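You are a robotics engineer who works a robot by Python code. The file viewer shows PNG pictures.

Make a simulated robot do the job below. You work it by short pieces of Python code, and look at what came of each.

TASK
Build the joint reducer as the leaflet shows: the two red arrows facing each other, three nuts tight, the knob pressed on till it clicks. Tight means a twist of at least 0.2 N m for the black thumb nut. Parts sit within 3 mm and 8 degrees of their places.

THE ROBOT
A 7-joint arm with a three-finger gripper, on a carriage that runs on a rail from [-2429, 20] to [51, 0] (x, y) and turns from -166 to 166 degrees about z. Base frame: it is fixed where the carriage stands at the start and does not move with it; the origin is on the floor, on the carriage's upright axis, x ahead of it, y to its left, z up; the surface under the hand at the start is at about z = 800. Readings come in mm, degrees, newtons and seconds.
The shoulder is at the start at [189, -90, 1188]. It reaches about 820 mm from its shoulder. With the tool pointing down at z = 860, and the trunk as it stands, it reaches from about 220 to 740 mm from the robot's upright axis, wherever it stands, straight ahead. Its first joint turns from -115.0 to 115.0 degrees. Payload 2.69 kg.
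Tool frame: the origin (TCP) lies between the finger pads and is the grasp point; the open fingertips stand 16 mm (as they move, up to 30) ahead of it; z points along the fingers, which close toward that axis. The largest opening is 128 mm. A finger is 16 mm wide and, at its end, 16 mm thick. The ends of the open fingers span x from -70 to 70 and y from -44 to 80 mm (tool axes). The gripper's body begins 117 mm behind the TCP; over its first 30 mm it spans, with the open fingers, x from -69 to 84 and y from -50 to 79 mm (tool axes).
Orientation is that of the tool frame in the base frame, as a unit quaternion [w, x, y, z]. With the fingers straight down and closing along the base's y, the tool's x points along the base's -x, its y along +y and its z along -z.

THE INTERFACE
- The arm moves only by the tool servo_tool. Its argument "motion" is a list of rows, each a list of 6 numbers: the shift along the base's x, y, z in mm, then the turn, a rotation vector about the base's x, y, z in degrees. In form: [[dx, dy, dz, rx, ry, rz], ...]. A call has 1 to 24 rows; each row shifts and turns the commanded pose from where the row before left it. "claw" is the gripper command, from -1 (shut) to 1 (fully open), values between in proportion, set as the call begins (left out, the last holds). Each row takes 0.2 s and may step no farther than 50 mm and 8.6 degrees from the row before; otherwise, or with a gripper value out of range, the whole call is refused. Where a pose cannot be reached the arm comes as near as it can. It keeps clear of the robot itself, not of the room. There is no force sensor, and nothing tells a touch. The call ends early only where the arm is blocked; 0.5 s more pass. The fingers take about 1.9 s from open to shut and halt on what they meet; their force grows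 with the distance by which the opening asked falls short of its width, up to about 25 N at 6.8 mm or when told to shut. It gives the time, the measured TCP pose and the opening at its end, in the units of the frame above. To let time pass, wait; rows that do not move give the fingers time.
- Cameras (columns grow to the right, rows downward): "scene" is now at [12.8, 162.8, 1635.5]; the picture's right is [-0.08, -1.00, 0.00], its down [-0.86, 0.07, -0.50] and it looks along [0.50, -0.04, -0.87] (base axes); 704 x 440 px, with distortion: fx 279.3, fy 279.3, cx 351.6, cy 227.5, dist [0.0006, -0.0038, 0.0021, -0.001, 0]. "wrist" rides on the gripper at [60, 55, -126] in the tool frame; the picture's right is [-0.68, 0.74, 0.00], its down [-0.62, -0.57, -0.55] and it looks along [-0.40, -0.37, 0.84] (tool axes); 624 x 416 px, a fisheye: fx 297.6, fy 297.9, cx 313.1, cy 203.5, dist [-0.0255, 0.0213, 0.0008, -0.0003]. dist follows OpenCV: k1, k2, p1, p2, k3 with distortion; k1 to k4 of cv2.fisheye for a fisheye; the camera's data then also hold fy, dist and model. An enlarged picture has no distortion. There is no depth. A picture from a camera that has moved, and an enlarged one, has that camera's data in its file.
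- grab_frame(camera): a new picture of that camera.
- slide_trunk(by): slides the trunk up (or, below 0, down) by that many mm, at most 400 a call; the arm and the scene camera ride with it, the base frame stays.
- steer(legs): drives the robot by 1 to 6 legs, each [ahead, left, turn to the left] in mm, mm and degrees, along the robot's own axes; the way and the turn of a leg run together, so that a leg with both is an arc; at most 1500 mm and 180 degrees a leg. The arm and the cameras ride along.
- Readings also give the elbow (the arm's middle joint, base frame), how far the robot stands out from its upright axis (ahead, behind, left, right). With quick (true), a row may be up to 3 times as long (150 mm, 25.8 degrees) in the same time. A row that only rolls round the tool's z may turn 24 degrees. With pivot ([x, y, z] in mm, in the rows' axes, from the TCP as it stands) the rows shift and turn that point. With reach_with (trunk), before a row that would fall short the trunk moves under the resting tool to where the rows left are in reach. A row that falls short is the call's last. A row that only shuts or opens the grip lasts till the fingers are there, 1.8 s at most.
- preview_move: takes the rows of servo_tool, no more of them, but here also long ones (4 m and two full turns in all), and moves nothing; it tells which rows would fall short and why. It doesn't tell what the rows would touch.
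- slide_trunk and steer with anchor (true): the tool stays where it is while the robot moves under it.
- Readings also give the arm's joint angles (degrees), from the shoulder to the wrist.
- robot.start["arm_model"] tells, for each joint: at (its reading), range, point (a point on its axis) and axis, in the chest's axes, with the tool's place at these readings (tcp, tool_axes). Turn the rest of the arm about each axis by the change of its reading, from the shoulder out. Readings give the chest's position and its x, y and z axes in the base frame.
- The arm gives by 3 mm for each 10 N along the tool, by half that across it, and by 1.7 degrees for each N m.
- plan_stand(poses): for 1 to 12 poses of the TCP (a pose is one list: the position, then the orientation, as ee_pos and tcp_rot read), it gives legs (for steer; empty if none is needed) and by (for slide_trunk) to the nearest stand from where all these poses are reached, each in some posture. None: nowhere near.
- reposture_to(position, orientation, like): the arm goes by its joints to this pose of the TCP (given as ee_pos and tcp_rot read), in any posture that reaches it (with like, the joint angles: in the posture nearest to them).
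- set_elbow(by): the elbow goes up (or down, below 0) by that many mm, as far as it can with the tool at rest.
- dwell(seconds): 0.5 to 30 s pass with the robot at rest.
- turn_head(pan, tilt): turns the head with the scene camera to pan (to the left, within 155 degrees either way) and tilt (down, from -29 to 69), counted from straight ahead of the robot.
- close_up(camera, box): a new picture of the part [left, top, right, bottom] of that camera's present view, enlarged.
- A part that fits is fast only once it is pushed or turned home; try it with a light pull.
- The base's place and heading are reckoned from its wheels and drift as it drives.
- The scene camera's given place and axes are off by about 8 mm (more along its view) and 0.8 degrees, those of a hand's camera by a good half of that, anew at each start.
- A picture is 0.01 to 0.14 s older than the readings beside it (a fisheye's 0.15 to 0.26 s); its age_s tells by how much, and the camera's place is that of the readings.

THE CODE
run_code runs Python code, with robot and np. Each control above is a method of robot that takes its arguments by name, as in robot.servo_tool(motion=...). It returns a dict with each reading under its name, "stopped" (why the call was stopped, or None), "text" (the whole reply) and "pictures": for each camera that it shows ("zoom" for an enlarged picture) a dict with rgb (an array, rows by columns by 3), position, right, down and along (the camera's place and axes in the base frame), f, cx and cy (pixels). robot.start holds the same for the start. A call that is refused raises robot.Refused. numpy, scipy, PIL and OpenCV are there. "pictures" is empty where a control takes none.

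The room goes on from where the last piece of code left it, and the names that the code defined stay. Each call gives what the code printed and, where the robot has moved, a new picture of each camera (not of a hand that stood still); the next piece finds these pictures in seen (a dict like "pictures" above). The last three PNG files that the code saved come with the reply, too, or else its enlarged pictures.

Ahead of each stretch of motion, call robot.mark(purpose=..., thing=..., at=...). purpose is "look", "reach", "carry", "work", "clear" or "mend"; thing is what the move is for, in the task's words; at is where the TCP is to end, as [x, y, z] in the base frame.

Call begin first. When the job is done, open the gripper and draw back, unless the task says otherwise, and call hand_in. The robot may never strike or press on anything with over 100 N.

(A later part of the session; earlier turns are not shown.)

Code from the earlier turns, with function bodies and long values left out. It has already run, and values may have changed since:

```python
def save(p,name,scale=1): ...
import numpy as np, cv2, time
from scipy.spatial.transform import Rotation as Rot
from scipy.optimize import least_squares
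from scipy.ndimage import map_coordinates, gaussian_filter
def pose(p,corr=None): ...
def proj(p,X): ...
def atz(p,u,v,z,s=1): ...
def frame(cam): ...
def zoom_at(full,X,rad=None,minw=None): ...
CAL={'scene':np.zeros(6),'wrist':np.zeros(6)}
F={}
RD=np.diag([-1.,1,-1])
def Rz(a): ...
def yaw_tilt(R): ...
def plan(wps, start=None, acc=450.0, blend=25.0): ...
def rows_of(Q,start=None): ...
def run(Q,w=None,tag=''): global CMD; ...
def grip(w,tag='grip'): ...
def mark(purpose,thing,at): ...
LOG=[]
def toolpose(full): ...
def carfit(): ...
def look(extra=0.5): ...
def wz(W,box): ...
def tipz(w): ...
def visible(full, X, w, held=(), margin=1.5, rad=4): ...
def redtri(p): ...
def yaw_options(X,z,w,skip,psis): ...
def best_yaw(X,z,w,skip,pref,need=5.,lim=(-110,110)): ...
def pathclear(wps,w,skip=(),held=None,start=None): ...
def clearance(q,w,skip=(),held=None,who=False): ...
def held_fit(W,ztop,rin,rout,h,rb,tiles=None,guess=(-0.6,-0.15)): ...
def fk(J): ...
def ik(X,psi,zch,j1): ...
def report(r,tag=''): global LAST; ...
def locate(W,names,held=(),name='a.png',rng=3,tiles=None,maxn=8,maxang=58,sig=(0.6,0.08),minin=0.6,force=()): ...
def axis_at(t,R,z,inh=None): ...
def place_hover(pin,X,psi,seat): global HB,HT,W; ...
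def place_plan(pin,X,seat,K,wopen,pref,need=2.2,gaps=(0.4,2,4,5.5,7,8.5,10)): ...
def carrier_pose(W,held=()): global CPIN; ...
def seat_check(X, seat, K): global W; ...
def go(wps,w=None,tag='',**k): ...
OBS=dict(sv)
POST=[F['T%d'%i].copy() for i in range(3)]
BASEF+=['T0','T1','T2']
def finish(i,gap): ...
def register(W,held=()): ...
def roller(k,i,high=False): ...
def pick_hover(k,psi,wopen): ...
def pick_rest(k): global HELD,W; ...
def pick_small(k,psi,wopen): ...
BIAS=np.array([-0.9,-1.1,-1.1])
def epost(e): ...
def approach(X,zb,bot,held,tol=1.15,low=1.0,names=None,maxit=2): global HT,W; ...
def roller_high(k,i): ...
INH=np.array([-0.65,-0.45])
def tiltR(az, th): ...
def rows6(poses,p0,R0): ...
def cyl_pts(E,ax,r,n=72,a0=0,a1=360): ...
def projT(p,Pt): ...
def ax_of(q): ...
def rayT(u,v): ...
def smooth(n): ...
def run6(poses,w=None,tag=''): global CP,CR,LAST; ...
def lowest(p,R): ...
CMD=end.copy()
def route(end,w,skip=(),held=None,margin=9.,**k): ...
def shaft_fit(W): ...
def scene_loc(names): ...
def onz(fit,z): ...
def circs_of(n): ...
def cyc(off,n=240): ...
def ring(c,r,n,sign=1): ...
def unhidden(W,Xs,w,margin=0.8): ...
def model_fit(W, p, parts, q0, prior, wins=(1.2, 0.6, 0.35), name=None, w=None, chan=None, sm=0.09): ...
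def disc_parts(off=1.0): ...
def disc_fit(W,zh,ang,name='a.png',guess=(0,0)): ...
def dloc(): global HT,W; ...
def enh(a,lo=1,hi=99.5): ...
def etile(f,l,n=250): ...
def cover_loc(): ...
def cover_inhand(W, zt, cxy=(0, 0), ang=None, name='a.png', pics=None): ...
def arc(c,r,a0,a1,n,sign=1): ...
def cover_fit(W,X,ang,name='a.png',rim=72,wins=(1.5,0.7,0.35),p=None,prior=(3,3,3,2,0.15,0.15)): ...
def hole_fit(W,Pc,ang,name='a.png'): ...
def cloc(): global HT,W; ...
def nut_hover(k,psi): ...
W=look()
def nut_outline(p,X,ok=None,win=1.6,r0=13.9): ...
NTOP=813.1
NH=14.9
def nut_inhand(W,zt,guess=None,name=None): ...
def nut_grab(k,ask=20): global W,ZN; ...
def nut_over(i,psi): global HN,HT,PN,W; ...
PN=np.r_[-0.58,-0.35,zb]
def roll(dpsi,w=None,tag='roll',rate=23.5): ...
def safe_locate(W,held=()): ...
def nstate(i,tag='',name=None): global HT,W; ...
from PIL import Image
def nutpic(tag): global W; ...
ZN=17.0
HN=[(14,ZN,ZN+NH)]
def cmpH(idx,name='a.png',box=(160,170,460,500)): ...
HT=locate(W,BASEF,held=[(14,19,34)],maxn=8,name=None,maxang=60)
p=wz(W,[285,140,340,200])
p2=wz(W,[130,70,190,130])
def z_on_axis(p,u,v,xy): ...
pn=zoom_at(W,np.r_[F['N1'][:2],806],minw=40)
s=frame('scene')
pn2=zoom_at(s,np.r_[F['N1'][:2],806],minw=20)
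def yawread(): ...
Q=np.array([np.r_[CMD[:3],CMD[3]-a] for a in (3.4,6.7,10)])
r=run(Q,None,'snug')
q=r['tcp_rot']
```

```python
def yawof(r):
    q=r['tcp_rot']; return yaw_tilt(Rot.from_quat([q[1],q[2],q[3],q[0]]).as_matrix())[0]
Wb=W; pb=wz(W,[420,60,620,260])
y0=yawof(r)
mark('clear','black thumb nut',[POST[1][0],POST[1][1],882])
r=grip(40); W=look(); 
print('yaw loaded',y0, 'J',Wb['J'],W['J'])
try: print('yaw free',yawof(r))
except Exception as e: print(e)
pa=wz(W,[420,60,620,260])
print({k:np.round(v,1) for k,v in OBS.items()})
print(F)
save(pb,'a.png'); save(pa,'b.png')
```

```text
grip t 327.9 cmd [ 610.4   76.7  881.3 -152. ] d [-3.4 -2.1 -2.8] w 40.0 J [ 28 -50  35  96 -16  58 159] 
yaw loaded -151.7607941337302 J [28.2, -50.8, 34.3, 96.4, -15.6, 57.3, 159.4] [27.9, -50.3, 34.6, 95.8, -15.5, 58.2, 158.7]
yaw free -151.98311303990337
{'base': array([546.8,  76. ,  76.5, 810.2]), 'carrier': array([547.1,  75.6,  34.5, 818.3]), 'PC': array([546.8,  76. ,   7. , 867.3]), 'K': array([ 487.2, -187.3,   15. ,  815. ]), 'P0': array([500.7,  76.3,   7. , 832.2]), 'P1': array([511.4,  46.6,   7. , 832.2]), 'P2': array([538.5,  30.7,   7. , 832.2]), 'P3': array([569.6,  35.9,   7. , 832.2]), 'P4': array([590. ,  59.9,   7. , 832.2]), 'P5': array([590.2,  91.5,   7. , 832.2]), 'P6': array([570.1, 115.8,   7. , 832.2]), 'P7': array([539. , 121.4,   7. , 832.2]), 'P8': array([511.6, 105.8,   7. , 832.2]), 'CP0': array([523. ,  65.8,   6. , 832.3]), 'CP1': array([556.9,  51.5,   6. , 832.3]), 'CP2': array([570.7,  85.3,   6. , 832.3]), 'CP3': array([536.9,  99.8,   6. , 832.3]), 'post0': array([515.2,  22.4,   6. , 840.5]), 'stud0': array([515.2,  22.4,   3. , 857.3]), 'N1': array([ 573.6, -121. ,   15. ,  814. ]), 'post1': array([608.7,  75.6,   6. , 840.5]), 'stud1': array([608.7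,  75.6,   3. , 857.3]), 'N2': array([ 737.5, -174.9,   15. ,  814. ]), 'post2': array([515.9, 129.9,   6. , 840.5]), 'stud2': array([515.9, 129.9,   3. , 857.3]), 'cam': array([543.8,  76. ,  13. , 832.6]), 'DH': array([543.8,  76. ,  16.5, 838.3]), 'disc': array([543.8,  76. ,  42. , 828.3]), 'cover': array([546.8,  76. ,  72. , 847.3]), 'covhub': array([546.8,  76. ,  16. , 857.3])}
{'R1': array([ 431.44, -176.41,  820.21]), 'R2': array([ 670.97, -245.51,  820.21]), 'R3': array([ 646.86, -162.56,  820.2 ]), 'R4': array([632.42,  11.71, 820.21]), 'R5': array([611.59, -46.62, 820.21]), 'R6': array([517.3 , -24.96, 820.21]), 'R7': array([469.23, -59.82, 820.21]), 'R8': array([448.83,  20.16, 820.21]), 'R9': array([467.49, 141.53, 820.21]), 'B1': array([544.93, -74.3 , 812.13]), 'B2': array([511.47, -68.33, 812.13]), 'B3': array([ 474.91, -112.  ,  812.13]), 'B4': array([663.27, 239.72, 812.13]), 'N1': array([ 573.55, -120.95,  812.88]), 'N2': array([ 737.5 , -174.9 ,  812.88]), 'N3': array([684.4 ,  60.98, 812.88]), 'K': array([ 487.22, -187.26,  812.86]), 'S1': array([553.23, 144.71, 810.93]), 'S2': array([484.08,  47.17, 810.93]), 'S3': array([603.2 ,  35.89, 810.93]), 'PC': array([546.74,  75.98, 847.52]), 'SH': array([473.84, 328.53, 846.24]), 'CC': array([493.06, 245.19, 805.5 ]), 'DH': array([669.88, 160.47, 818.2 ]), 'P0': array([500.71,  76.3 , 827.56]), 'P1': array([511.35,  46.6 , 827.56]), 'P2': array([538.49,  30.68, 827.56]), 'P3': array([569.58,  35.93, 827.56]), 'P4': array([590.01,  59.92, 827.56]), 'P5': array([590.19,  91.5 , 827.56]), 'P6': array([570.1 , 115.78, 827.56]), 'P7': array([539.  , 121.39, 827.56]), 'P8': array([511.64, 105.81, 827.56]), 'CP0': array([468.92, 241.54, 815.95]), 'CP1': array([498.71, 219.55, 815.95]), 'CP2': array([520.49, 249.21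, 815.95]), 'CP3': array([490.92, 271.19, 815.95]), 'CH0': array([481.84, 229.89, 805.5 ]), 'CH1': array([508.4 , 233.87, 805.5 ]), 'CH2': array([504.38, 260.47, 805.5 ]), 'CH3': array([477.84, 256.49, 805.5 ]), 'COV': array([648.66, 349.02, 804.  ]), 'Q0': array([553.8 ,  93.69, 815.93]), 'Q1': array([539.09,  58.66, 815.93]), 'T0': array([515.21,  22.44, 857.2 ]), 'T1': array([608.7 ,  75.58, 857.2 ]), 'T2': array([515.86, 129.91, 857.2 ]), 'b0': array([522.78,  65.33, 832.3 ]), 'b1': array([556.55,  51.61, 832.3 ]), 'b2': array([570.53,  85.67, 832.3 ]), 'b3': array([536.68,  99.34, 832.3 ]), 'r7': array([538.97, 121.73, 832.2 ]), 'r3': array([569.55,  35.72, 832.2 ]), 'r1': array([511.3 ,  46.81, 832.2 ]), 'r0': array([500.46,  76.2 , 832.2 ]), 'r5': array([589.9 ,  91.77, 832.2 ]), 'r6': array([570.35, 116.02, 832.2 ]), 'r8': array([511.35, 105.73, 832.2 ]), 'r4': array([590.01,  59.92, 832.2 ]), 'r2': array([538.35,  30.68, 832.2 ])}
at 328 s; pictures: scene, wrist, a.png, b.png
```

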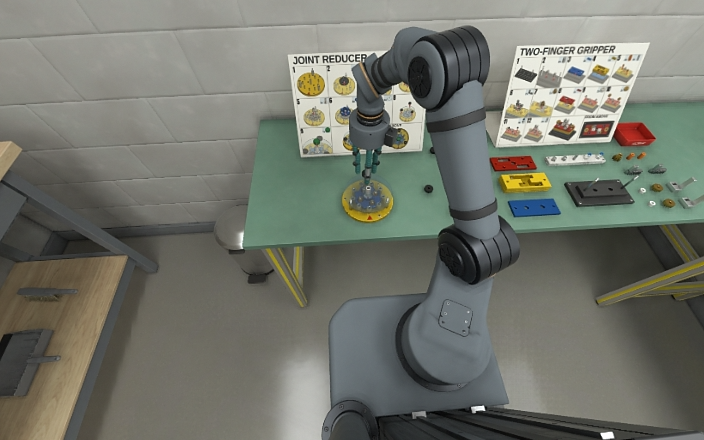

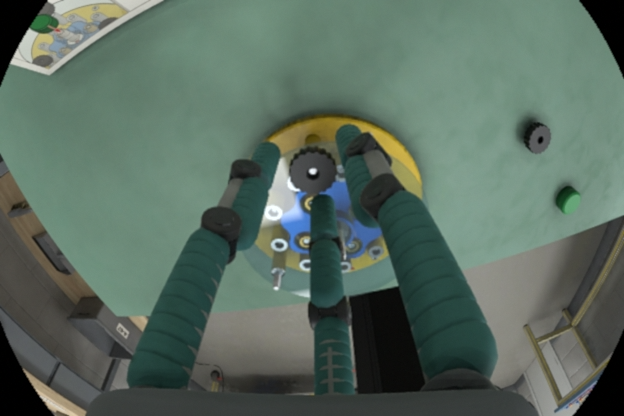

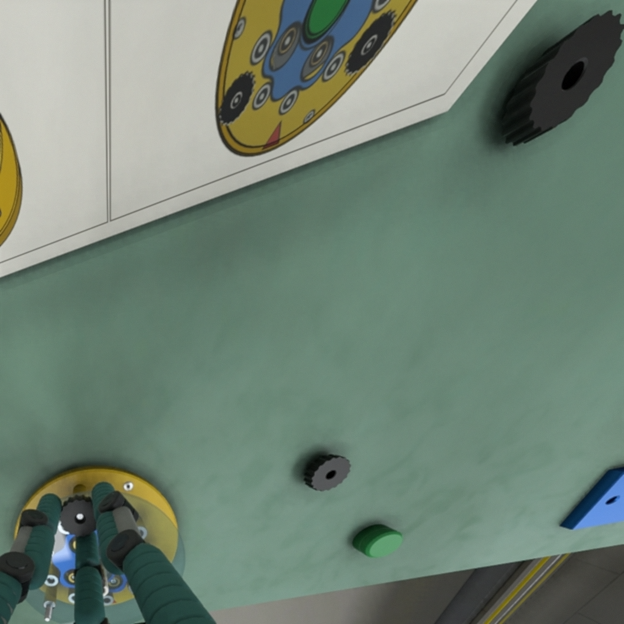

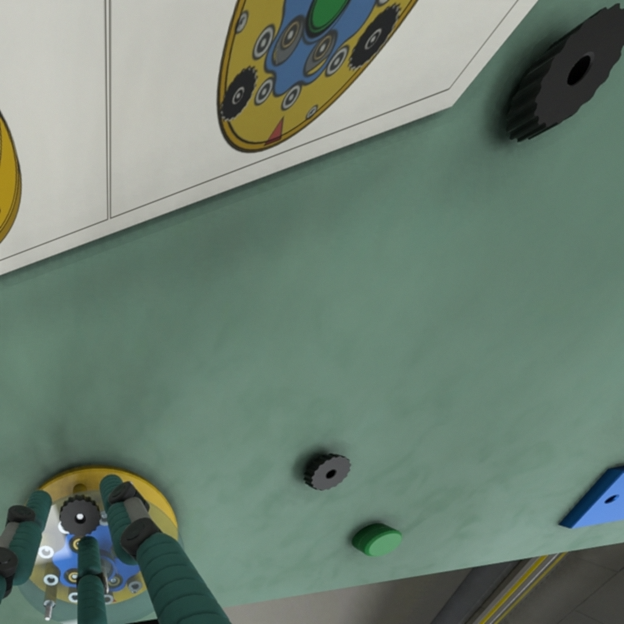

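```python
import cv2
def relrot(A,B):
    ga=cv2.cvtColor(A['rgb'].astype(np.uint8),cv2.COLOR_RGB2GRAY); gb=cv2.cvtColor(B['rgb'].astype(np.uint8),cv2.COLOR_RGB2GRAY)
    m=np.ones_like(ga)*255; m[110:,120:510]=0
    yy,xx=np.mgrid[:ga.shape[0],:ga.shape[1]]; m[np.hypot(xx-313,yy-204)>300]=0; m[380:]=0
    p0=cv2.goodFeaturesToTrack(ga,200,0.01,5,mask=m); p1,st,er=cv2.calcOpticalFlowPyrLK(ga,gb,p0,None,winSize=(15,15),maxLevel=2)
    p0=p0[st[:,0]==1]; p1=p1[st[:,0]==1]
    K=np.array([[297.6,0,313.1],[0,297.9,203.5],[0,0,1]]); D=np.array([-0.0255,0.0213,0.0008,-0.0003])
    def rays(p):
        d=(p[:,0]-K[:2,2])/np.diag(K)[:2]; rd=np.linalg.norm(d,axis=1); th=rd.copy()
        for _ in range(20): th=rd/(1+D[0]*th**2+D[1]*th**4+D[2]*th**6+D[3]*th**8)
        return np.c_[d/rd[:,None]*np.sin(th)[:,None],np.cos(th)]
    a,b=rays(p0),rays(p1)
    Rc=np.array([A['right'],A['down'],A['along']]).T; a=a@Rc.T; b=b@Rc.T
    c=np.array(A['position']); dist=np.where(a[:,2]<-0.3,(c[2]-800)/np.maximum(-a[:,2],0.3),600.); X=a*dist[:,None]
    def res(x):
        Y=Rot.from_rotvec(np.radians(x[:3])).inv().apply(X-x[3:]); Y/=np.linalg.norm(Y,axis=1)[:,None]; return np.r_[((Y-b)*297).ravel(),x[3:]*0.1]
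    s=least_squares(res,np.zeros(6),loss='soft_l1',f_scale=0.1); return s.x,len(a),np.median(np.abs(s.fun))
print(relrot(Wb,W))
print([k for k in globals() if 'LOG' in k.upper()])
```

```text
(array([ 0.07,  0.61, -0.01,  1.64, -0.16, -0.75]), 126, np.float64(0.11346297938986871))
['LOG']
at 328 s; pictures: none, as the robot has not moved
```

```python
print(type(LOG),len(LOG)); 
for l in LOG[-22:]: print(l if not isinstance(l,dict) else {k:v for k,v in l.items() if k!='pictures'})
print(r['text'])
```

```text
<class 'list'> 169
('grip', array([ 610.42,   76.68,  884.08, -150.  ]), array([605.3,  74.1, 883.5]), np.float64(-149.87153211276606), array([0.11, 0.03]), 38.5, [28.4, -50.7, 34.1, 96.3, -15.4, 58.0, 156.6], [47.1, -0.8, 1069.1])
('roll', array([610.42,  76.68, 884.08, 168.  ]), array([607.2,  76.5, 883.2]), np.float64(168.40779869074655), array([-0.02, -0.23]), 38.5, [33.6, -57.4, 35.9, 91.7, -16.5, 61.1, -161.0], [47.3, 0.7, 1065.8])
('deeper', array([610.42,  76.68, 881.28, 168.  ]), array([608.2,  75.5, 880.8]), np.float64(168.17985934708207), array([-0.01, -0.11]), 38.5, [33.6, -57.3, 36.3, 91.6, -16.4, 60.8, -160.8], [47.4, 0.7, 1065.8])
('grip', array([610.42,  76.68, 881.28, 168.  ]), array([608.1,  75.3, 880.7]), np.float64(168.17985934708207), array([-0.01, -0.11]), 26.7, [33.6, -57.3, 36.3, 91.6, -16.5, 60.9, -160.8], [47.3, 0.7, 1065.8])
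('roll', array([ 610.42,   76.68,  881.28, -150.  ]), array([607.6,  75.6, 879.7]), np.float64(-150.34378295170538), array([-0.08, -0.14]), 26.7, [28.2, -50.6, 34.3, 96.2, -15.4, 57.6, 157.4], [47.5, 0.5, 1066.8])
('grip', array([ 610.42,   76.68,  881.28, -150.  ]), array([609.1,  74. , 880.3]), np.float64(-149.98217264668264), array([-0.16, -0.28]), 38.6, [28.2, -50.6, 34.2, 96.1, -15.6, 57.9, 156.9], [47.4, 0.1, 1066.8])
('roll', array([610.42,  76.68, 881.28, 168.  ]), array([607.1,  74.1, 880.3]), np.float64(168.17985934708207), array([-0.02, -0.23]), 38.6, [34.8, -58.7, 36.8, 91.1, -16.5, 60.7, -160.5], [47.2, 0.2, 1067.2])
('grip', array([610.42,  76.68, 881.28, 168.  ]), array([607.1,  74.1, 880.3]), np.float64(168.17985934708207), array([-0.02, -0.23]), 26.8, [34.8, -58.7, 36.8, 91.1, -16.5, 60.8, -160.5], [47.4, 0.1, 1067.2])
('roll', array([ 610.42,   76.68,  881.28, -150.  ]), array([608.9,  75.2, 880.7]), np.float64(-150.20362549135996), array([ 0.06, -0.22]), 26.8, [29.4, -52.0, 34.7, 95.3, -15.5, 58.2, 157.3], [47.4, 0.3, 1066.8])
('grip', array([ 610.42,   76.68,  881.28, -150.  ]), array([608. ,  74.4, 880.8]), np.float64(-150.20362549135996), array([ 0.06, -0.22]), 37.4, [29.5, -52.0, 34.7, 95.4, -15.6, 58.2, 157.2], [47.4, 0.1, 1066.8])
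('roll', array([610.42,  76.68, 881.28, 168.  ]), array([608.2,  75.9, 880.3]), np.float64(168.06592475321835), array([0.14, 0.22]), 37.4, [33.3, -56.6, 36.5, 91.5, -16.1, 60.8, -161.2], [48.0, 0.9, 1066.7])
('grip', array([610.42,  76.68, 881.28, 168.  ]), array([609. ,  75.3, 880.6]), np.float64(168.06592475321835), array([0.14, 0.22]), 26.9, [33.3, -56.7, 36.4, 91.7, -16.0, 60.7, -161.1], [48.0, 0.9, 1066.7])
('roll', array([610.42,  76.68, 881.28,   9.  ]), array([608.8,  75.5, 880.2]), np.float64(8.489724102597963), array([0.11, 0.01]), 26.9, [32.5, -55.8, 35.8, 93.0, -15.8, 59.7, -1.5], [48.2, 1.3, 1066.2])
('roll', array([ 610.42,   76.68,  881.28, -141.  ]), array([609. ,  75.2, 879.5]), np.float64(-141.31709606625986), array([-0.25,  0.03]), 26.9, [28.1, -50.6, 34.7, 96.0, -15.7, 57.7, 148.4], [48.6, -0.1, 1068.7])
('grip', array([ 610.42,   76.68,  881.28, -141.  ]), array([607.4,  74.8, 880.4]), np.float64(-141.10086247111417), array([0.32, 0.11]), 38.0, [28.3, -50.6, 34.6, 96.0, -15.1, 57.6, 147.8], [48.3, -0.2, 1068.8])
('roll', array([610.42,  76.68, 881.28, 168.  ]), array([607. ,  75. , 880.7]), np.float64(168.06592475321835), array([-0.09,  0.24]), 38.0, [34.0, -57.8, 36.9, 91.4, -16.3, 60.6, -160.6], [48.3, -0.3, 1069.0])
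('grip', array([610.42,  76.68, 881.28, 168.  ]), array([607. ,  75. , 880.5]), np.float64(168.06592475321835), array([-0.09,  0.24]), 27.2, [34.0, -57.8, 36.9, 91.4, -16.3, 60.6, -160.6], [48.3, -0.2, 1069.0])
('roll', array([610.42,  76.68, 881.28,  58.  ]), array([607.2,  74.9, 880.2]), np.float64(57.64167188833903), array([0.3 , 0.17]), 27.2, [32.5, -55.8, 36.1, 92.8, -15.7, 59.7, -50.5], [47.6, -0.7, 1068.5])
('roll', array([610.42,  76.68, 881.28, -52.  ]), array([607. ,  74.8, 879.9]), np.float64(-52.31050750377064), array([ 0.1 , -0.31]), 27.2, [30.1, -53.0, 34.9, 94.9, -15.7, 58.4, 59.6], [48.3, -0.8, 1067.3])
('roll', array([ 610.42,   76.68,  881.28, -142.  ]), array([607.3,  74.7, 878.6]), np.float64(-141.20894335500503), array([-0.15,  0.07]), 26.8, [28.5, -51.1, 34.8, 95.5, -15.7, 58.2, 148.4], [47.0, 0.8, 1068.3])
('snug', array([ 610.42,   76.68,  881.28, -152.  ]), array([607.1,  74.6, 878.5]), np.float64(-151.7607941337302), array([-0.06, -0.25]), 27.6, [28.2, -50.8, 34.3, 96.4, -15.6, 57.3, 159.2], [47.2, 0.8, 1068.3])
('grip', array([ 610.42,   76.68,  881.28, -152.  ]), array([607. ,  74.6, 878.5]), np.float64(-151.98311303990337), array([-0.06,  0.22]), 40.0, [27.9, -50.3, 34.6, 95.8, -15.5, 58.2, 158.7], [47.0, 0.9, 1068.3])
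time: 327.9
ee_pos: [607.0, 74.6, 878.5]
tcp_rot: [0.0, 0.97, 0.242, -0.002]
gripper_width: 40.0
joint angles: [27.9, -50.3, 34.6, 95.8, -15.5, 58.2, 158.7]
elbow: [424.6, 1.1, 1284.3]
joints allow a turn about the tool's z of: [10.0, -330.0]
trunk travel left (down, up): [-685.0, 305.0]
robot x, y, heading: [51.3, 0.6, -0.1]
stands out: [665.0, 2688.0, 222.0, 219.0]
chest position: [47.0, 0.9, 1068.3]
chest axes: [[1.0, 0.0, 0.0], [0.0, 1.0, 0.0], [0.0, 0.0, 1.0]]
head pan, tilt: [-4.7, 60.1]
at 328 s; pictures: none, as the robot has not moved
```

```python
OBS['stud1']=np.array([608.7,75.6,14.5,861.2])
def nut_grab(k,ask=20,zn_goal=19.6):
    global W,ZN
    X=F[k]; W=look()
    t,ps,R=locate(W,BASEF,maxang=60,maxn=8,name=None) if k!='N2' else (lambda a:(a[0],yaw_tilt(a[1])[0],a[1]))(toolpose(W))
    Pn,f=nut_inhand(W,t[2]-NTOP,guess=((np.r_[X[:2],NTOP]-t)@R)[:2],name='b.png'); zn=Pn[2]; print('   nut in tool',Pn,'r',f['r'],'%.2f'%f['inl']); assert f['inl']>0.5
    e=-(R@np.r_[Pn[:2]-INH,0])[:2]; e0=t[:2]-CMD[:2]; x,y=CMD[:2]-e+e0-epost(e0)
    go([(x,y,CMD[2]-3.5,CMD[3],18,1.5),(x,y,CMD[2]-(zn-zn_goal)-0.2,CMD[3],35)],tag='down')
    grip(ask); OBS.pop(k); W=look()
    t,R=toolpose(W) if k=='N2' else (lambda a:(a[0],a[2]))(locate(W,BASEF,maxang=60,maxn=8,name=None))
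    Pn,f=nut_inhand(W,t[2]-NTOP,name='a.png'); ZN=Pn[2]; print('   nut in tool',Pn,'r',f['r'],'%.2f'%f['inl'],'ee z',W['ee'][2])
X=F['N1']; psi=-48; off=(Rz(psi)@RD@np.r_[INH,0])[:2]; end=np.r_[X[:2]-off,813.5+30.6+6,psi]; end[:3]-=BIAS
wps=route(end,40,vend=70); print(np.round(np.array([w[:5] for w in wps]),1)); Q=plan(wps); print(len(Q)); print(np.round(Q,1))
```

```text
[[ 610.4   76.7  901.3 -152.   130. ]
 [ 574.4 -119.1  897.2  -48.   220. ]
 [ 574.4 -119.1  851.2  -48.    70. ]]
18
[[ 610.4   76.7  889.5 -152. ]
 [ 609.1   69.6  900.9 -148.2]
 [ 606.5   55.2  900.8 -140.6]
 [ 603.8   40.8  900.5 -132.9]
 [ 601.1   26.3  900.2 -125.3]
 [ 598.5   11.9  899.9 -117.6]
 [ 595.8   -2.5  899.6 -109.9]
 [ 593.2  -16.9  899.3 -102.3]
 [ 590.5  -31.3  899.   -94.6]
 [ 587.9  -45.7  898.7  -87. ]
 [ 585.2  -60.1  898.4  -79.3]
 [ 582.6  -74.6  898.1  -71.7]
 [ 579.9  -89.   897.8  -64. ]
 [ 577.2 -103.4  897.4  -56.3]
 [ 574.7 -117.   888.3  -49.1]
 [ 574.4 -119.1  872.6  -48. ]
 [ 574.4 -119.1  859.2  -48. ]
 [ 574.4 -119.1  851.2  -48. ]]
at 328 s; pictures: none, as the robot has not moved
```

```python
nut_hover('N1',-48); nut_grab('N1'); print(ZN,W['w'])
```

```text
over N1 t 332.4 cmd [ 574.4 -119.1  851.2  -48. ] d [-3.4 -1.8  0.2] w 40.0 J [ 54 -54  35 105 -12  47  37] 
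Traceback (most recent call last):
  File "code118", line 1, in <module>
    nut_hover('N1',-48); nut_grab('N1'); print(ZN,W['w'])
                         ~~~~~~~~^^^^^^
  File "code117", line 5, in nut_grab
    t,ps,R=locate(W,BASEF,maxang=60,maxn=8,name=None) if k!='N2' else (lambda a:(a[0],yaw_tilt(a[1])[0],a[1]))(toolpose(W))
           ~~~~~~^^^^^^^^^^^^^^^^^^^^^^^^^^^^^^^^^^^^
ValueError: zero-size array to reduction operation maximum which has no identity
at 333 s; pictures: scene, wrist
```

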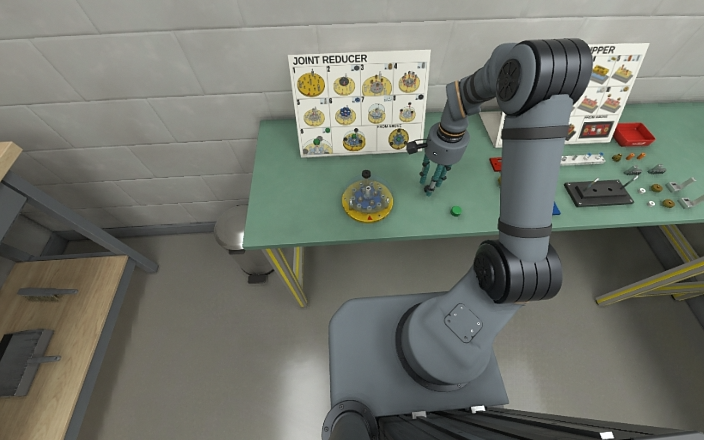

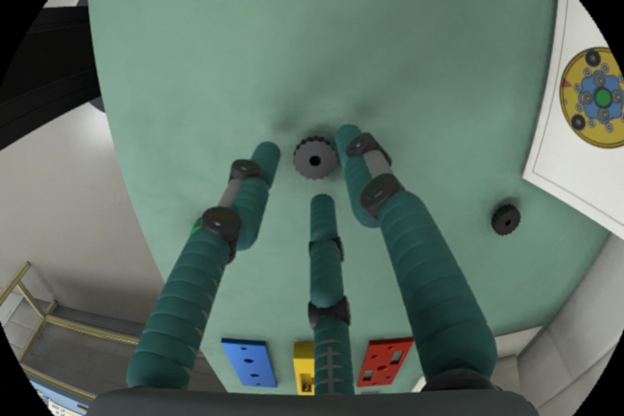

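```python
t,ps,R=safe_locate(W); X=F['N1']; print(t,ps,W['ee'])
Pn,f=nut_inhand(W,t[2]-NTOP,guess=((np.r_[X[:2],NTOP]-t)@R)[:2],name='a.png'); print(Pn,f['r'],f['inl'],f['c'])
z=robot.close_up(camera='scene',box=[338,165,398,225]); save(z['pictures']['zoom'],'b.png')
z=robot.close_up(camera='scene',box=[296,95,430,160]); save(z['pictures']['zoom'],'c.png')
```

```text
[ 569.85 -120.29  851.27] -48.22355980449064 [ 571.  -120.7  851.2]
[-1.67  1.35 38.17] [14.19] 0.4666666666666667 [ 572.   -120.57  813.1 ]
at 333 s; pictures: a.png, b.png, c.png
```

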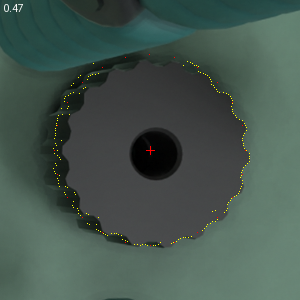

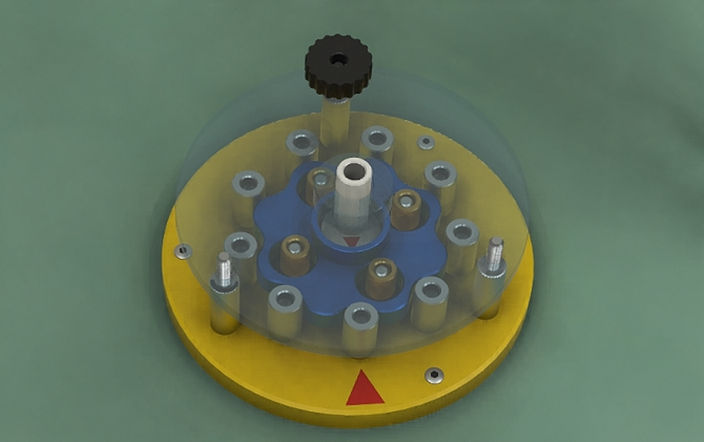

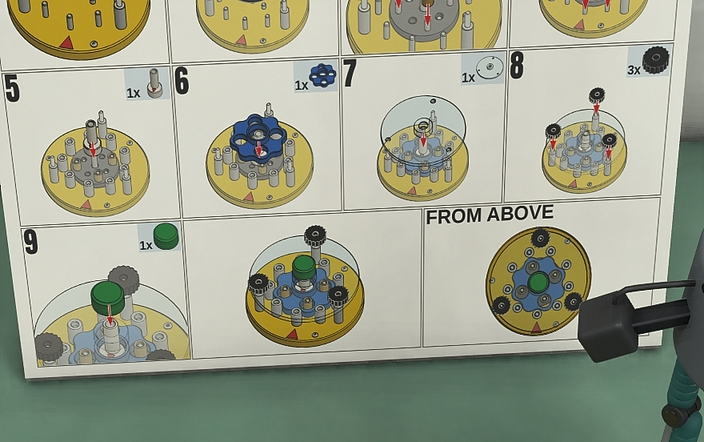

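```python
def hole_c(p,X,r0=3.65,name=None):
    g=p['rgb'].astype(float).mean(2); X=np.array(X,float)
    th=np.radians(np.arange(0,360,6))
    # coarse: darkest disc
    best=None
    for dx in np.arange(-4,4.1,0.5):
        for dy in np.arange(-4,4.1,0.5):
            def ringv(r):
                P=X+np.c_[dx+r*np.cos(th),dy+r*np.sin(th),0*th]; uv=np.array(proj(p,P)); uv=uv if uv.shape[1]==2 else uv.T
                return map_coordinates(g,[uv[:,1],uv[:,0]],order=1)
            s=np.median(ringv(r0+0.6)-ringv(r0-0.8))+np.percentile(ringv(r0+0.6)-ringv(r0-0.8),20)
            if best is None or s>best[0]: best=(s,dx,dy)
    c=X+np.r_[best[1],best[2],0]
    for it in range(3):
        rs=np.arange(r0-0.45,r0+0.8,0.03); pts=[]
        for a in th:
            P=c+np.c_[rs*np.cos(a),rs*np.sin(a),0*rs]; uv=np.array(proj(p,P)); uv=uv if uv.shape[1]==2 else uv.T
            v=gaussian_filter(map_coordinates(g,[uv[:,1],uv[:,0]],order=1),2); d=np.abs(np.gradient(v)); pts.append(P[d.argmax()])
        pts=np.array(pts); s=least_squares(lambda x:np.hypot(pts[:,0]-x[0],pts[:,1]-x[1])-x[2],np.r_[c[:2],r0],loss='cauchy',f_scale=0.06); c[:2]=s.x[:2]
    if name:
        from PIL import ImageDraw
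        I=Image.fromarray(p['rgb'].astype(np.uint8)); d=ImageDraw.Draw(I); uv=np.array(proj(p,pts)); uv=uv if uv.shape[1]==2 else uv.T
        for u,v in uv: d.point((u,v),fill=(255,255,0))
        I.save(name)
    return c,s.x[2],np.mean(np.abs(s.fun)<0.12)
p=wz(W,[285,130,345,190]); c,rr,inl=hole_c(p,np.r_[f['c'][:2],NTOP],name='a.png'); print(c,rr,inl,(c-t)@R)
```

```text
[ 571.42 -121.48  813.1 ] 3.9210193312292154 0.8666666666666667 [-1.96  0.32 38.17]
at 333 s; pictures: a.png
```

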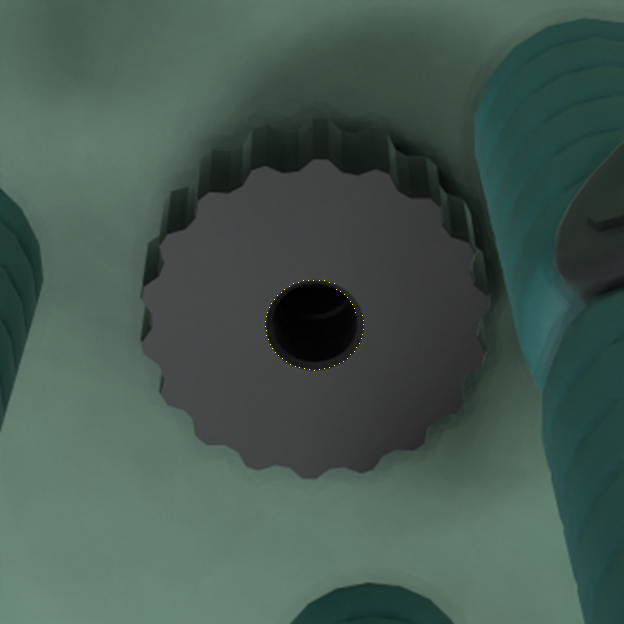

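```python
def held_z(W,zg,name=None,box=[285,140,345,200]):
    # depth of a held nut's top from its hole, taking the grip centre as known
    t,R=toolpose(W); p=wz(W,box); c,rr,inl=hole_c(p,t+R@np.r_[INH,zg],r0=3.85,name=name); P=(c-t)@R
    cam=np.array([60,55,-126.]); d=P-cam; u=d[:2]/np.linalg.norm(d[:2]); s=((np.array(INH)-cam[:2])@u)/(d[:2]@u); P2=cam+s*d
    return P2,rr*s,inl
def nut_down(k,Pn,t,R,zn_goal=19.6,ask=20):
    global W,ZN
    e=-(R@np.r_[Pn[:2]-INH,0])[:2]; e0=t[:2]-CMD[:2]; x,y=CMD[:2]-e+e0-epost(e0); print('shift',x-CMD[0],y-CMD[1])
    go([(x,y,CMD[2]-3.5,CMD[3],18,1.5),(x,y,CMD[2]-(Pn[2]-zn_goal)+0.3,CMD[3],35)],tag='down')
    grip(ask); OBS.pop(k); W=look(); W['pose']=pose(W,CAL['wrist'])
    P,rr,inl=held_z(W,zn_goal,name='a.png'); print('held',P,rr,inl,'ee z-NTOP',W['ee'][2]-NTOP); ZN=P[2]
nut_down('N1',(c-t)@R,t,R)
```

```text
shift 0.007118183621514618 -0.5131001354696281
down t 334.2 cmd [ 574.4 -119.6  832.9  -48. ] d [-5.  -2.5 -0.8] w 40.0 J [ 54 -55  37 106 -11  43  38] 
grip t 335.3 cmd [ 574.4 -119.6  832.9  -48. ] d [-5.  -2.5 -0.9] w 26.3 J [ 54 -55  37 106 -11  43  38] 
held [-0.67 -0.43 18.8 ] 3.920372770538035 0.8333333333333334 ee z-NTOP 18.899999999999977
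at 336 s; pictures: scene, wrist, a.png
```

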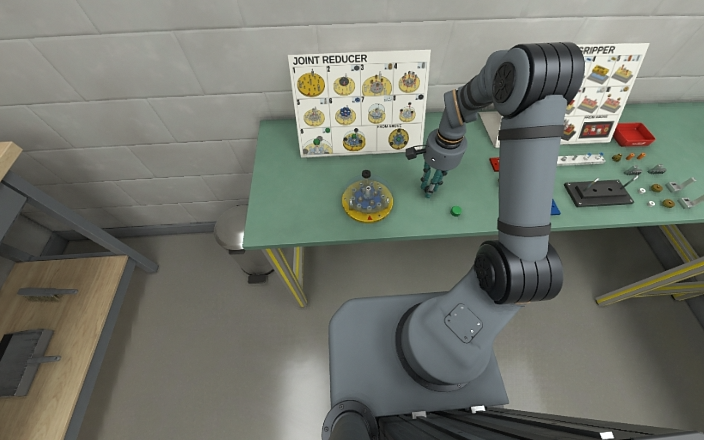

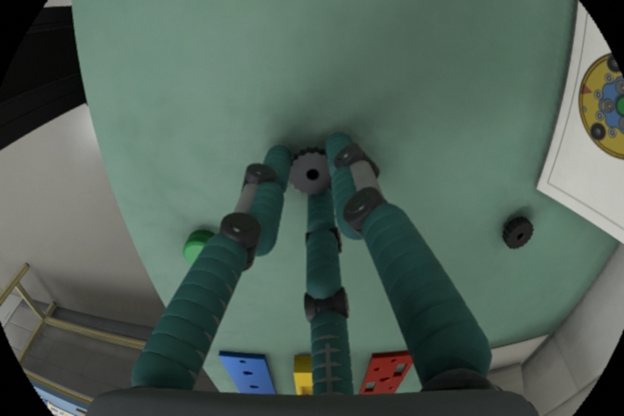

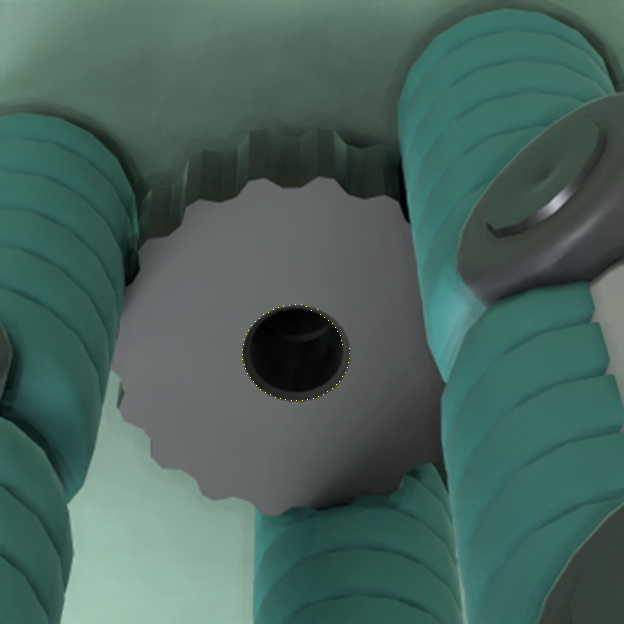

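```python
def nut_over(i,psi,bias=(-1.8,-1.2,-0.6)):
    global W,HT,PN,HN
    X=POST[i]; zb=ZN+NH; off=(Rz(psi)@RD@np.r_[INH,0])[:2]; end=np.r_[X[:2]-off,X[2]+4.5+zb,psi]; end[:3]-=np.array(bias)
    wps=route(end,28,held=(14.5,zb),vend=60); print(np.round(np.array([w[:5] for w in wps]),1)); mark('carry','black thumb nut',[X[0],X[1],X[2]+zb-7]); go(wps,tag='over stud')
    W=look(); HN=[(14,ZN,zb)]; HT=locate(W,BASEF,held=HN,maxn=8,name='c.png'); t,ps,R=HT
    PN,rr,inl=held_z(W,ZN,name='a.png'); print('   nut in tool',PN,'r',rr,inl,'bottom - stud',t+R@np.r_[PN[:2],zb]-X)
nut_over(0,32)
```

```text
[[ 574.4 -119.6  864.9  -48.   130. ]
 [ 516.2   23.7  906.    32.   220. ]
 [ 516.2   23.7  896.    32.    60. ]]
over stud t 338.8 cmd [516.2  23.7 896.   32. ] d [-3.3 -0.6  1.1] w 26.3 J [ 48 -72  23 112 -13  52 -21] 
   seen: tool-cmd [-1.79 -0.11  0.66] dpsi -0.32 tilt [0.17 0.24] n 7 emax 0.24
   nut in tool [-0.66 -0.44 18.71] r 3.908219953793573 0.6833333333333333 bottom - stud [-0.13  1.2   5.75]
at 339 s; pictures: scene, wrist, c.png, a.png
```

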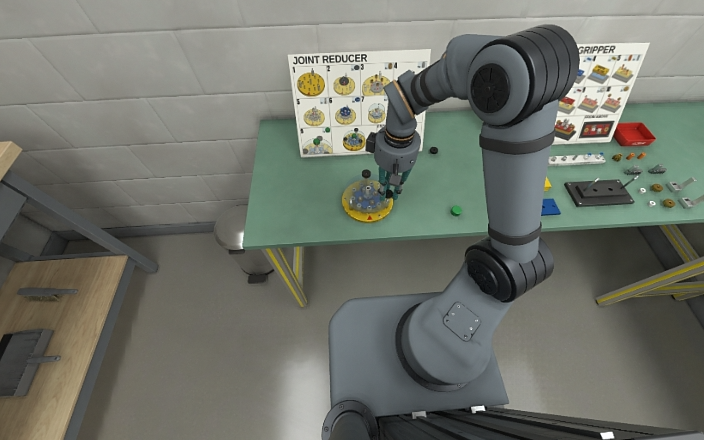

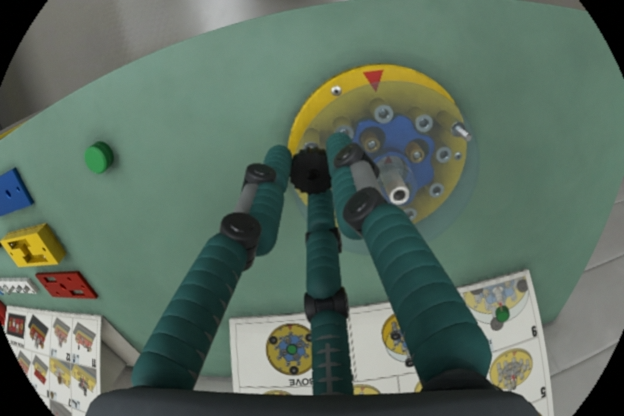

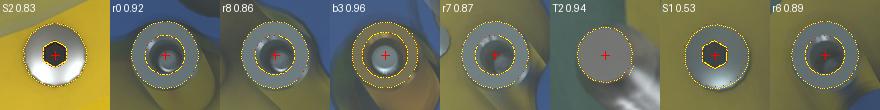

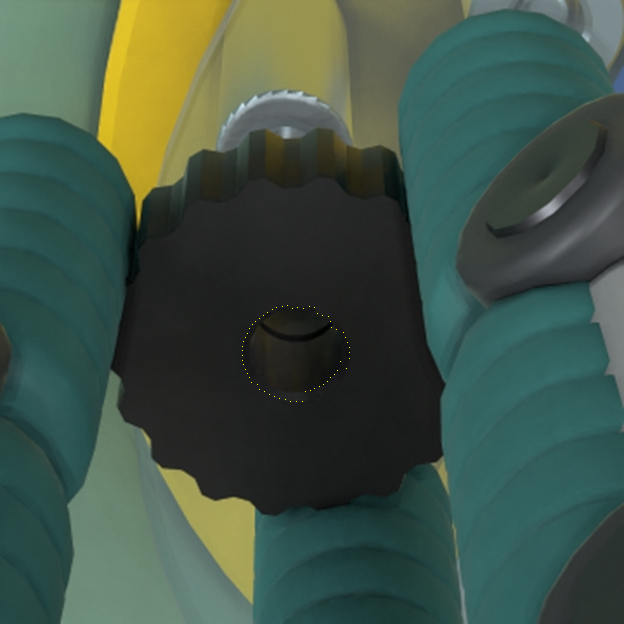

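```python
t,R,err=approach(POST[0],ZN+NH,np.r_[-0.62,-0.42,ZN+NH],HN,names=BASEF,tol=0.9,maxit=1)
print(err,t,CMD)
if np.linalg.norm(err)<1.2:
    go([(CMD[0]-0.5*err[0],CMD[1]-0.5*err[1],881.8,CMD[3],18)],tag='on stud')
    p=nutpic('on0'); HT=safe_locate(W,HN); t,ps,R=HT; P,rr,inl=held_z(W,ZN,name='a.png'); print(t,P,'nut top',t[2]-P[2])
```

```text
align t 340.2 cmd [516.   22.9 891.9  32. ] d [-4.1 -0.4  0.6] w 26.3 J [ 48 -72  23 113 -13  51 -21] 
   seen: tool-cmd [-2.27 -0.86  0.42] dpsi -0.33 tilt [0.18 0.29] n 6 emax 0.19
   bottom - pin [-0.87 -0.35  1.46]
[-0.87 -0.35] [513.77  22.02 892.37] [516.04  22.88 891.94  32.  ]
on stud t 341.7 cmd [516.5  23.1 881.8  32. ] d [-1.1 -1.2  0.7] w 26.3 J [ 48 -73  25 114 -12  48 -20] 
   seen: tool-cmd [-1.58 -0.73  1.25] dpsi -0.31 tilt [ 0.33 -0.03] n 8 emax 0.20
[514.89  22.33 883.05] [-1.45  0.45 21.53] nut top 861.5157644311392
at 342 s; pictures: scene, wrist, a.png
```

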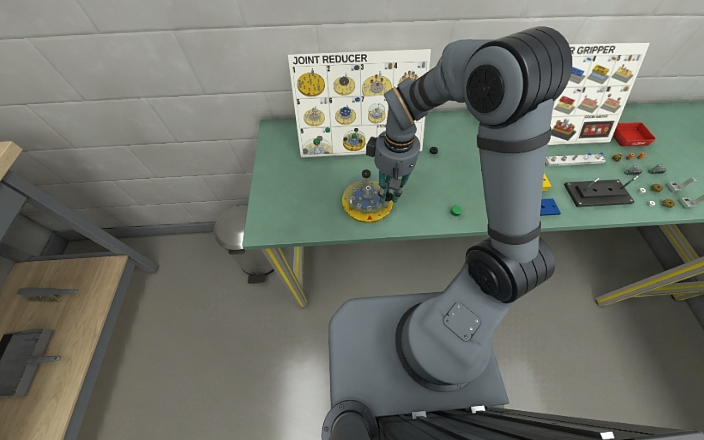

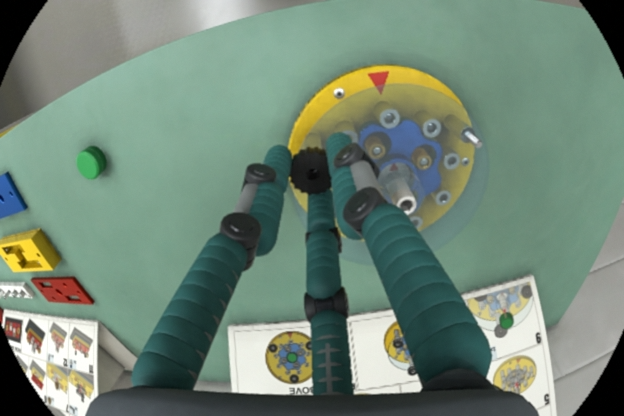

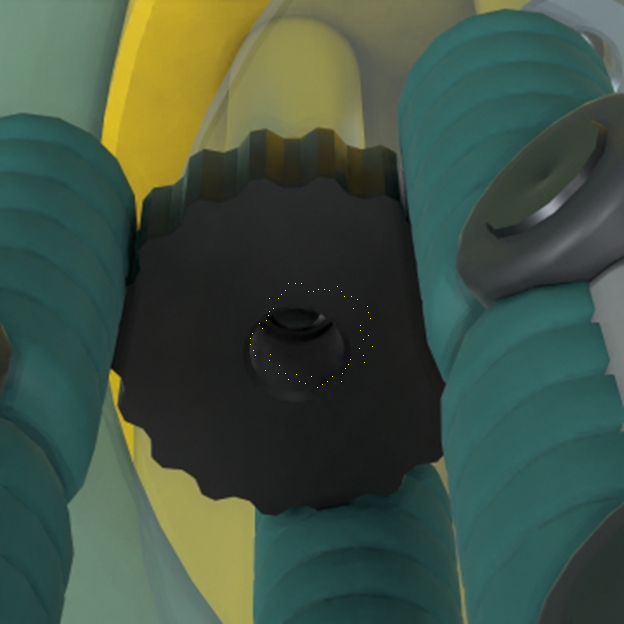

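```python
def roll2(dpsi,dz,tag='roll'):
    sg=np.sign(dpsi); a=[np.r_[CMD[:2],CMD[2]+dz*0.6,CMD[3]+sg*4],np.r_[CMD[:2],CMD[2]+dz,CMD[3]+sg*12.3]]
    rest=dpsi-sg*12.3; n=int(np.ceil(abs(rest)/23.5+0.45)); wgt=np.ones(n); wgt[-1]=0.55; st=np.cumsum(rest*wgt/wgt.sum())
    Q=np.array(a+[np.r_[CMD[:2],CMD[2]+dz,CMD[3]+sg*12.3+x] for x in st]); s=robot.preview_move(motion=rows_of(Q))['text']
    if not s.startswith('every row'): print(s); raise RuntimeError('reach')
    return run(Q,None,tag)
def lag(r): 
    l=(yawof(r)-CMD[3]+180)%360-180; print('    lag %.2f'%l,'allow',r['joints allow a turn about the tool\'s z of']); return l
mark('work','black thumb nut',[POST[0][0],POST[0][1],880])
r=roll2(-186,-1.2); lag(r); nutpic('s1')
grip(38); r=roll(332); lag(r); grip(20); nutpic('regrip2')
cmpH([-3,-2,-1])
```

```text
roll t 344.6 cmd [ 516.5   23.1  880.6 -154. ] d [-1.2 -1.4  2. ] w 26.3 J [ 45 -69  23 117 -12  46 166] 
    lag 0.13 allow [0.0, -330.0]
grip t 345.6 cmd [ 516.5   23.1  880.6 -154. ] d [-3.7 -2.4  0. ] w 37.8 J [ 45 -69  24 117 -12  46 166] 
roll t 349.3 cmd [516.5  23.1 880.6 178. ] d [-3.2 -2.1 -2.7] w 37.8 J [  46  -71   24  116  -12   46 -166] 
    lag 0.17 allow [340.0, 0.0]
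grip t 350.3 cmd [516.5  23.1 880.6 178. ] d [-1.7 -1.2 -1.9] w 26.3 J [  46  -70   24  116  -12   46 -166]
at 351 s; pictures: scene, wrist, a.png
```

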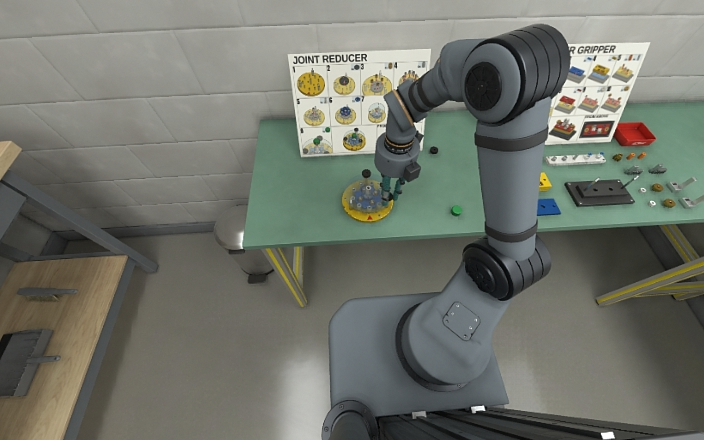

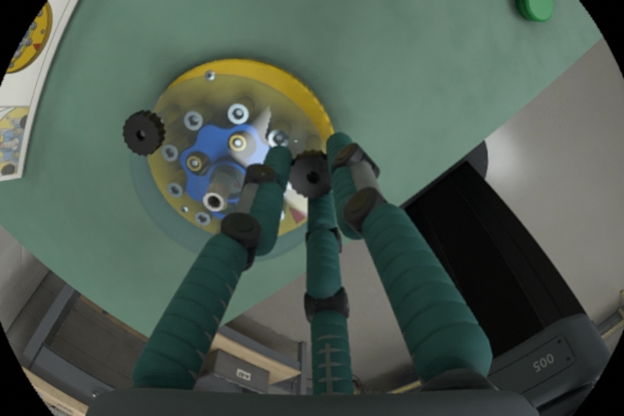

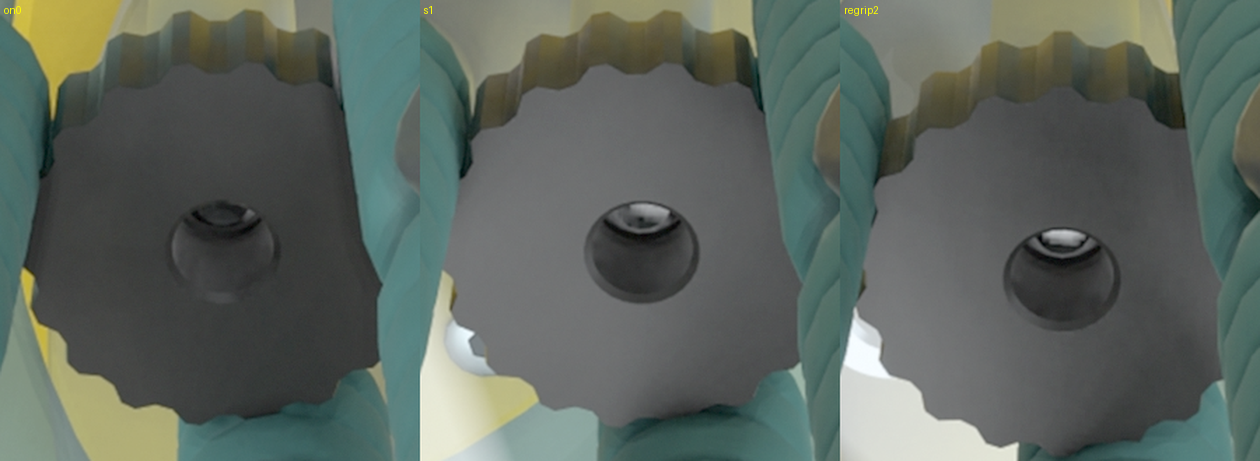

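```python
HT=safe_locate(W,[(14,15,30)]); t,ps,R=HT; P,rr,inl=held_z(W,15.5,name='b.png'); print(t,P,rr,inl,'nut top',t[2]-P[2],'tips',t[2]-tipz(26.3)-0.7, W['ee'])
def tipdepth(W,i):
    # hole centre and the bright stud tip, both taken to lie on the stud's axis
    return None
```

```text
seen: tool-cmd [-0.66 -1.07 -1.88] dpsi -0.19 tilt [ 0.19 -0.19] n 5 emax 0.27
[515.81  21.99 878.72] [-0.64 -0.46 14.76] 3.9149192944553937 0.75 nut top 863.9567573465554 tips 848.3843262293775 [514.8  21.9 878.7]
at 351 s; pictures: b.png
```

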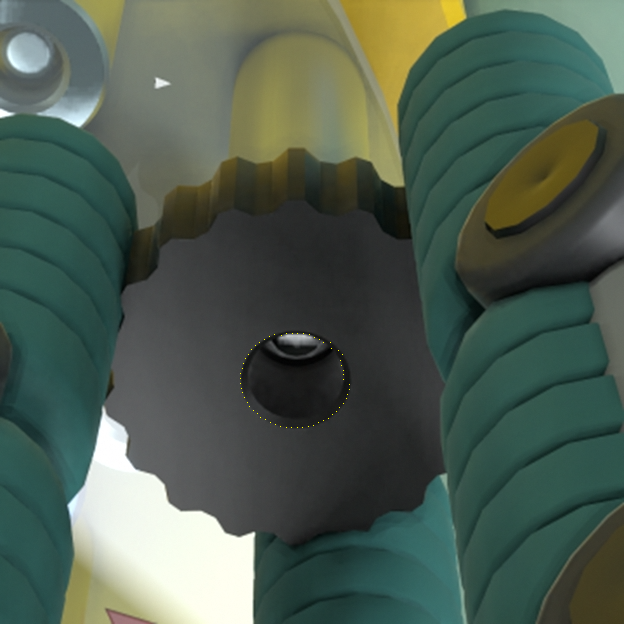

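```python
r=roll2(-332,-3.4); lag(r); nutpic('s2'); print(W['ee'])
cmpH([-3,-2,-1])
```

```text
roll t 354.7 cmd [ 516.5   23.1  877.2 -154. ] d [-0.8 -1.6  1.1] w 26.3 J [ 47 -71  25 116 -12  46 167] 
    lag 0.13 allow [0.0, -330.0]
[515.7  21.5 878.3]
at 355 s; pictures: scene, wrist, a.png
```

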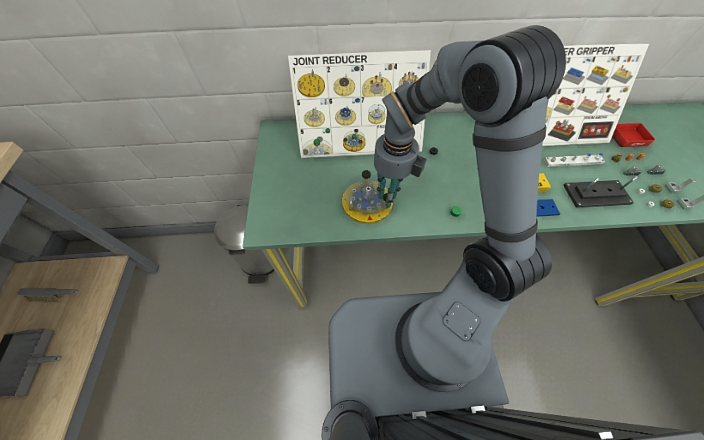

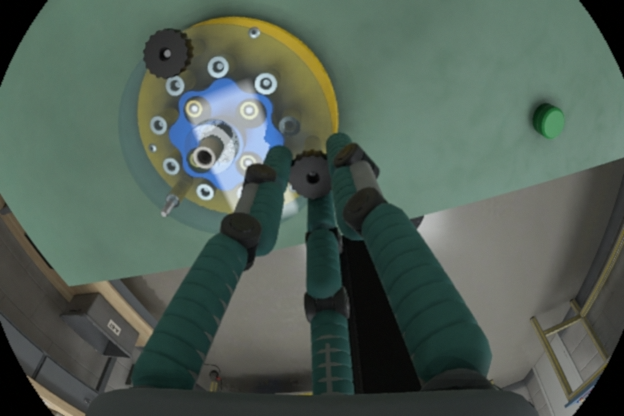

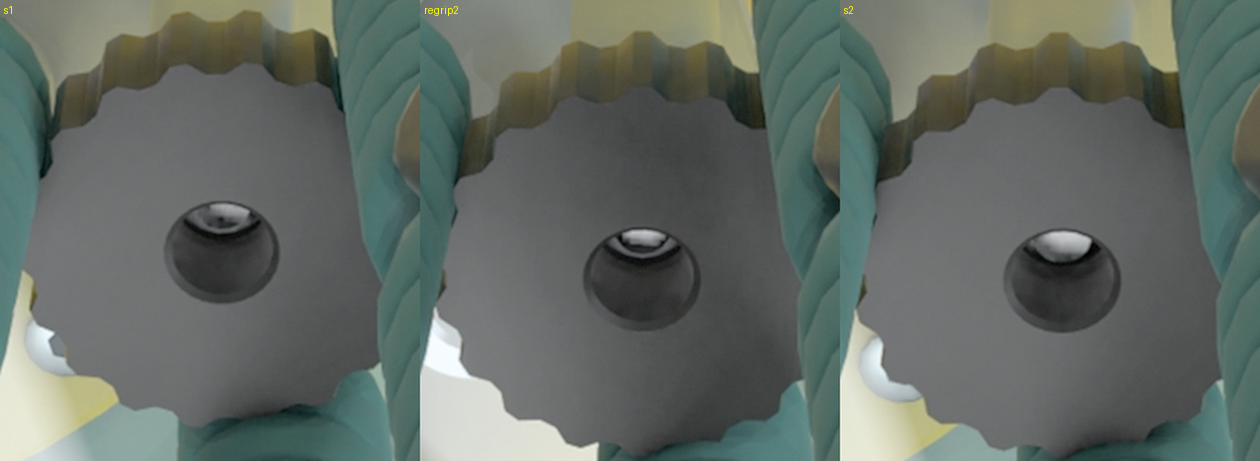

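```python
go([(CMD[0],CMD[1],CMD[2]+1.5,CMD[3],10)],w=38,tag='open'); r=roll2(332,1.9); grip(20); nutpic('regrip3'); print(W['ee'])
r=roll(-332); lag(r); nutpic('s3'); print(W['ee'])
grip(38); roll(332); grip(20); nutpic('regrip4'); print(W['ee'])
cmpH([-3,-2,-1])
```

```text
open t 355.9 cmd [ 516.5   23.1  878.7 -154. ] d [-3.7 -2.5 -1. ] w 38.4 J [ 47 -71  25 116 -12  46 167] 
roll t 359.7 cmd [516.5  23.1 880.6 178. ] d [-3.1 -1.1 -0.4] w 38.4 J [  47  -72   25  115  -12   47 -166] 
grip t 364.9 cmd [516.5  23.1 880.6 178. ] d [-2.2 -1.7 -1. ] w 26.1 J [  48  -72   25  115  -12   47 -166] 
[514.3  21.5 879.6]
roll t 369.1 cmd [ 516.5   23.1  880.6 -154. ] d [-1.7 -0.7 -2. ] w 26.0 J [ 46 -70  24 116 -12  46 167] 
    lag 0.02 allow [0.0, -330.0]
[514.9  22.4 878.6]
grip t 370.4 cmd [ 516.5   23.1  880.6 -154. ] d [-3.8 -1.4 -0.8] w 37.6 J [ 46 -70  24 116 -12  46 167] 
roll t 374.0 cmd [516.5  23.1 880.6 178. ] d [-3.7 -1.9 -0.9] w 37.6 J [  48  -72   25  115  -12   47 -166] 
grip t 375.1 cmd [516.5  23.1 880.6 178. ] d [-0.3 -1.1 -0.7] w 26.3 J [  48  -72   25  115  -12   47 -166] 
[516.2  22.  879.9]
at 376 s; pictures: scene, wrist, a.png
```

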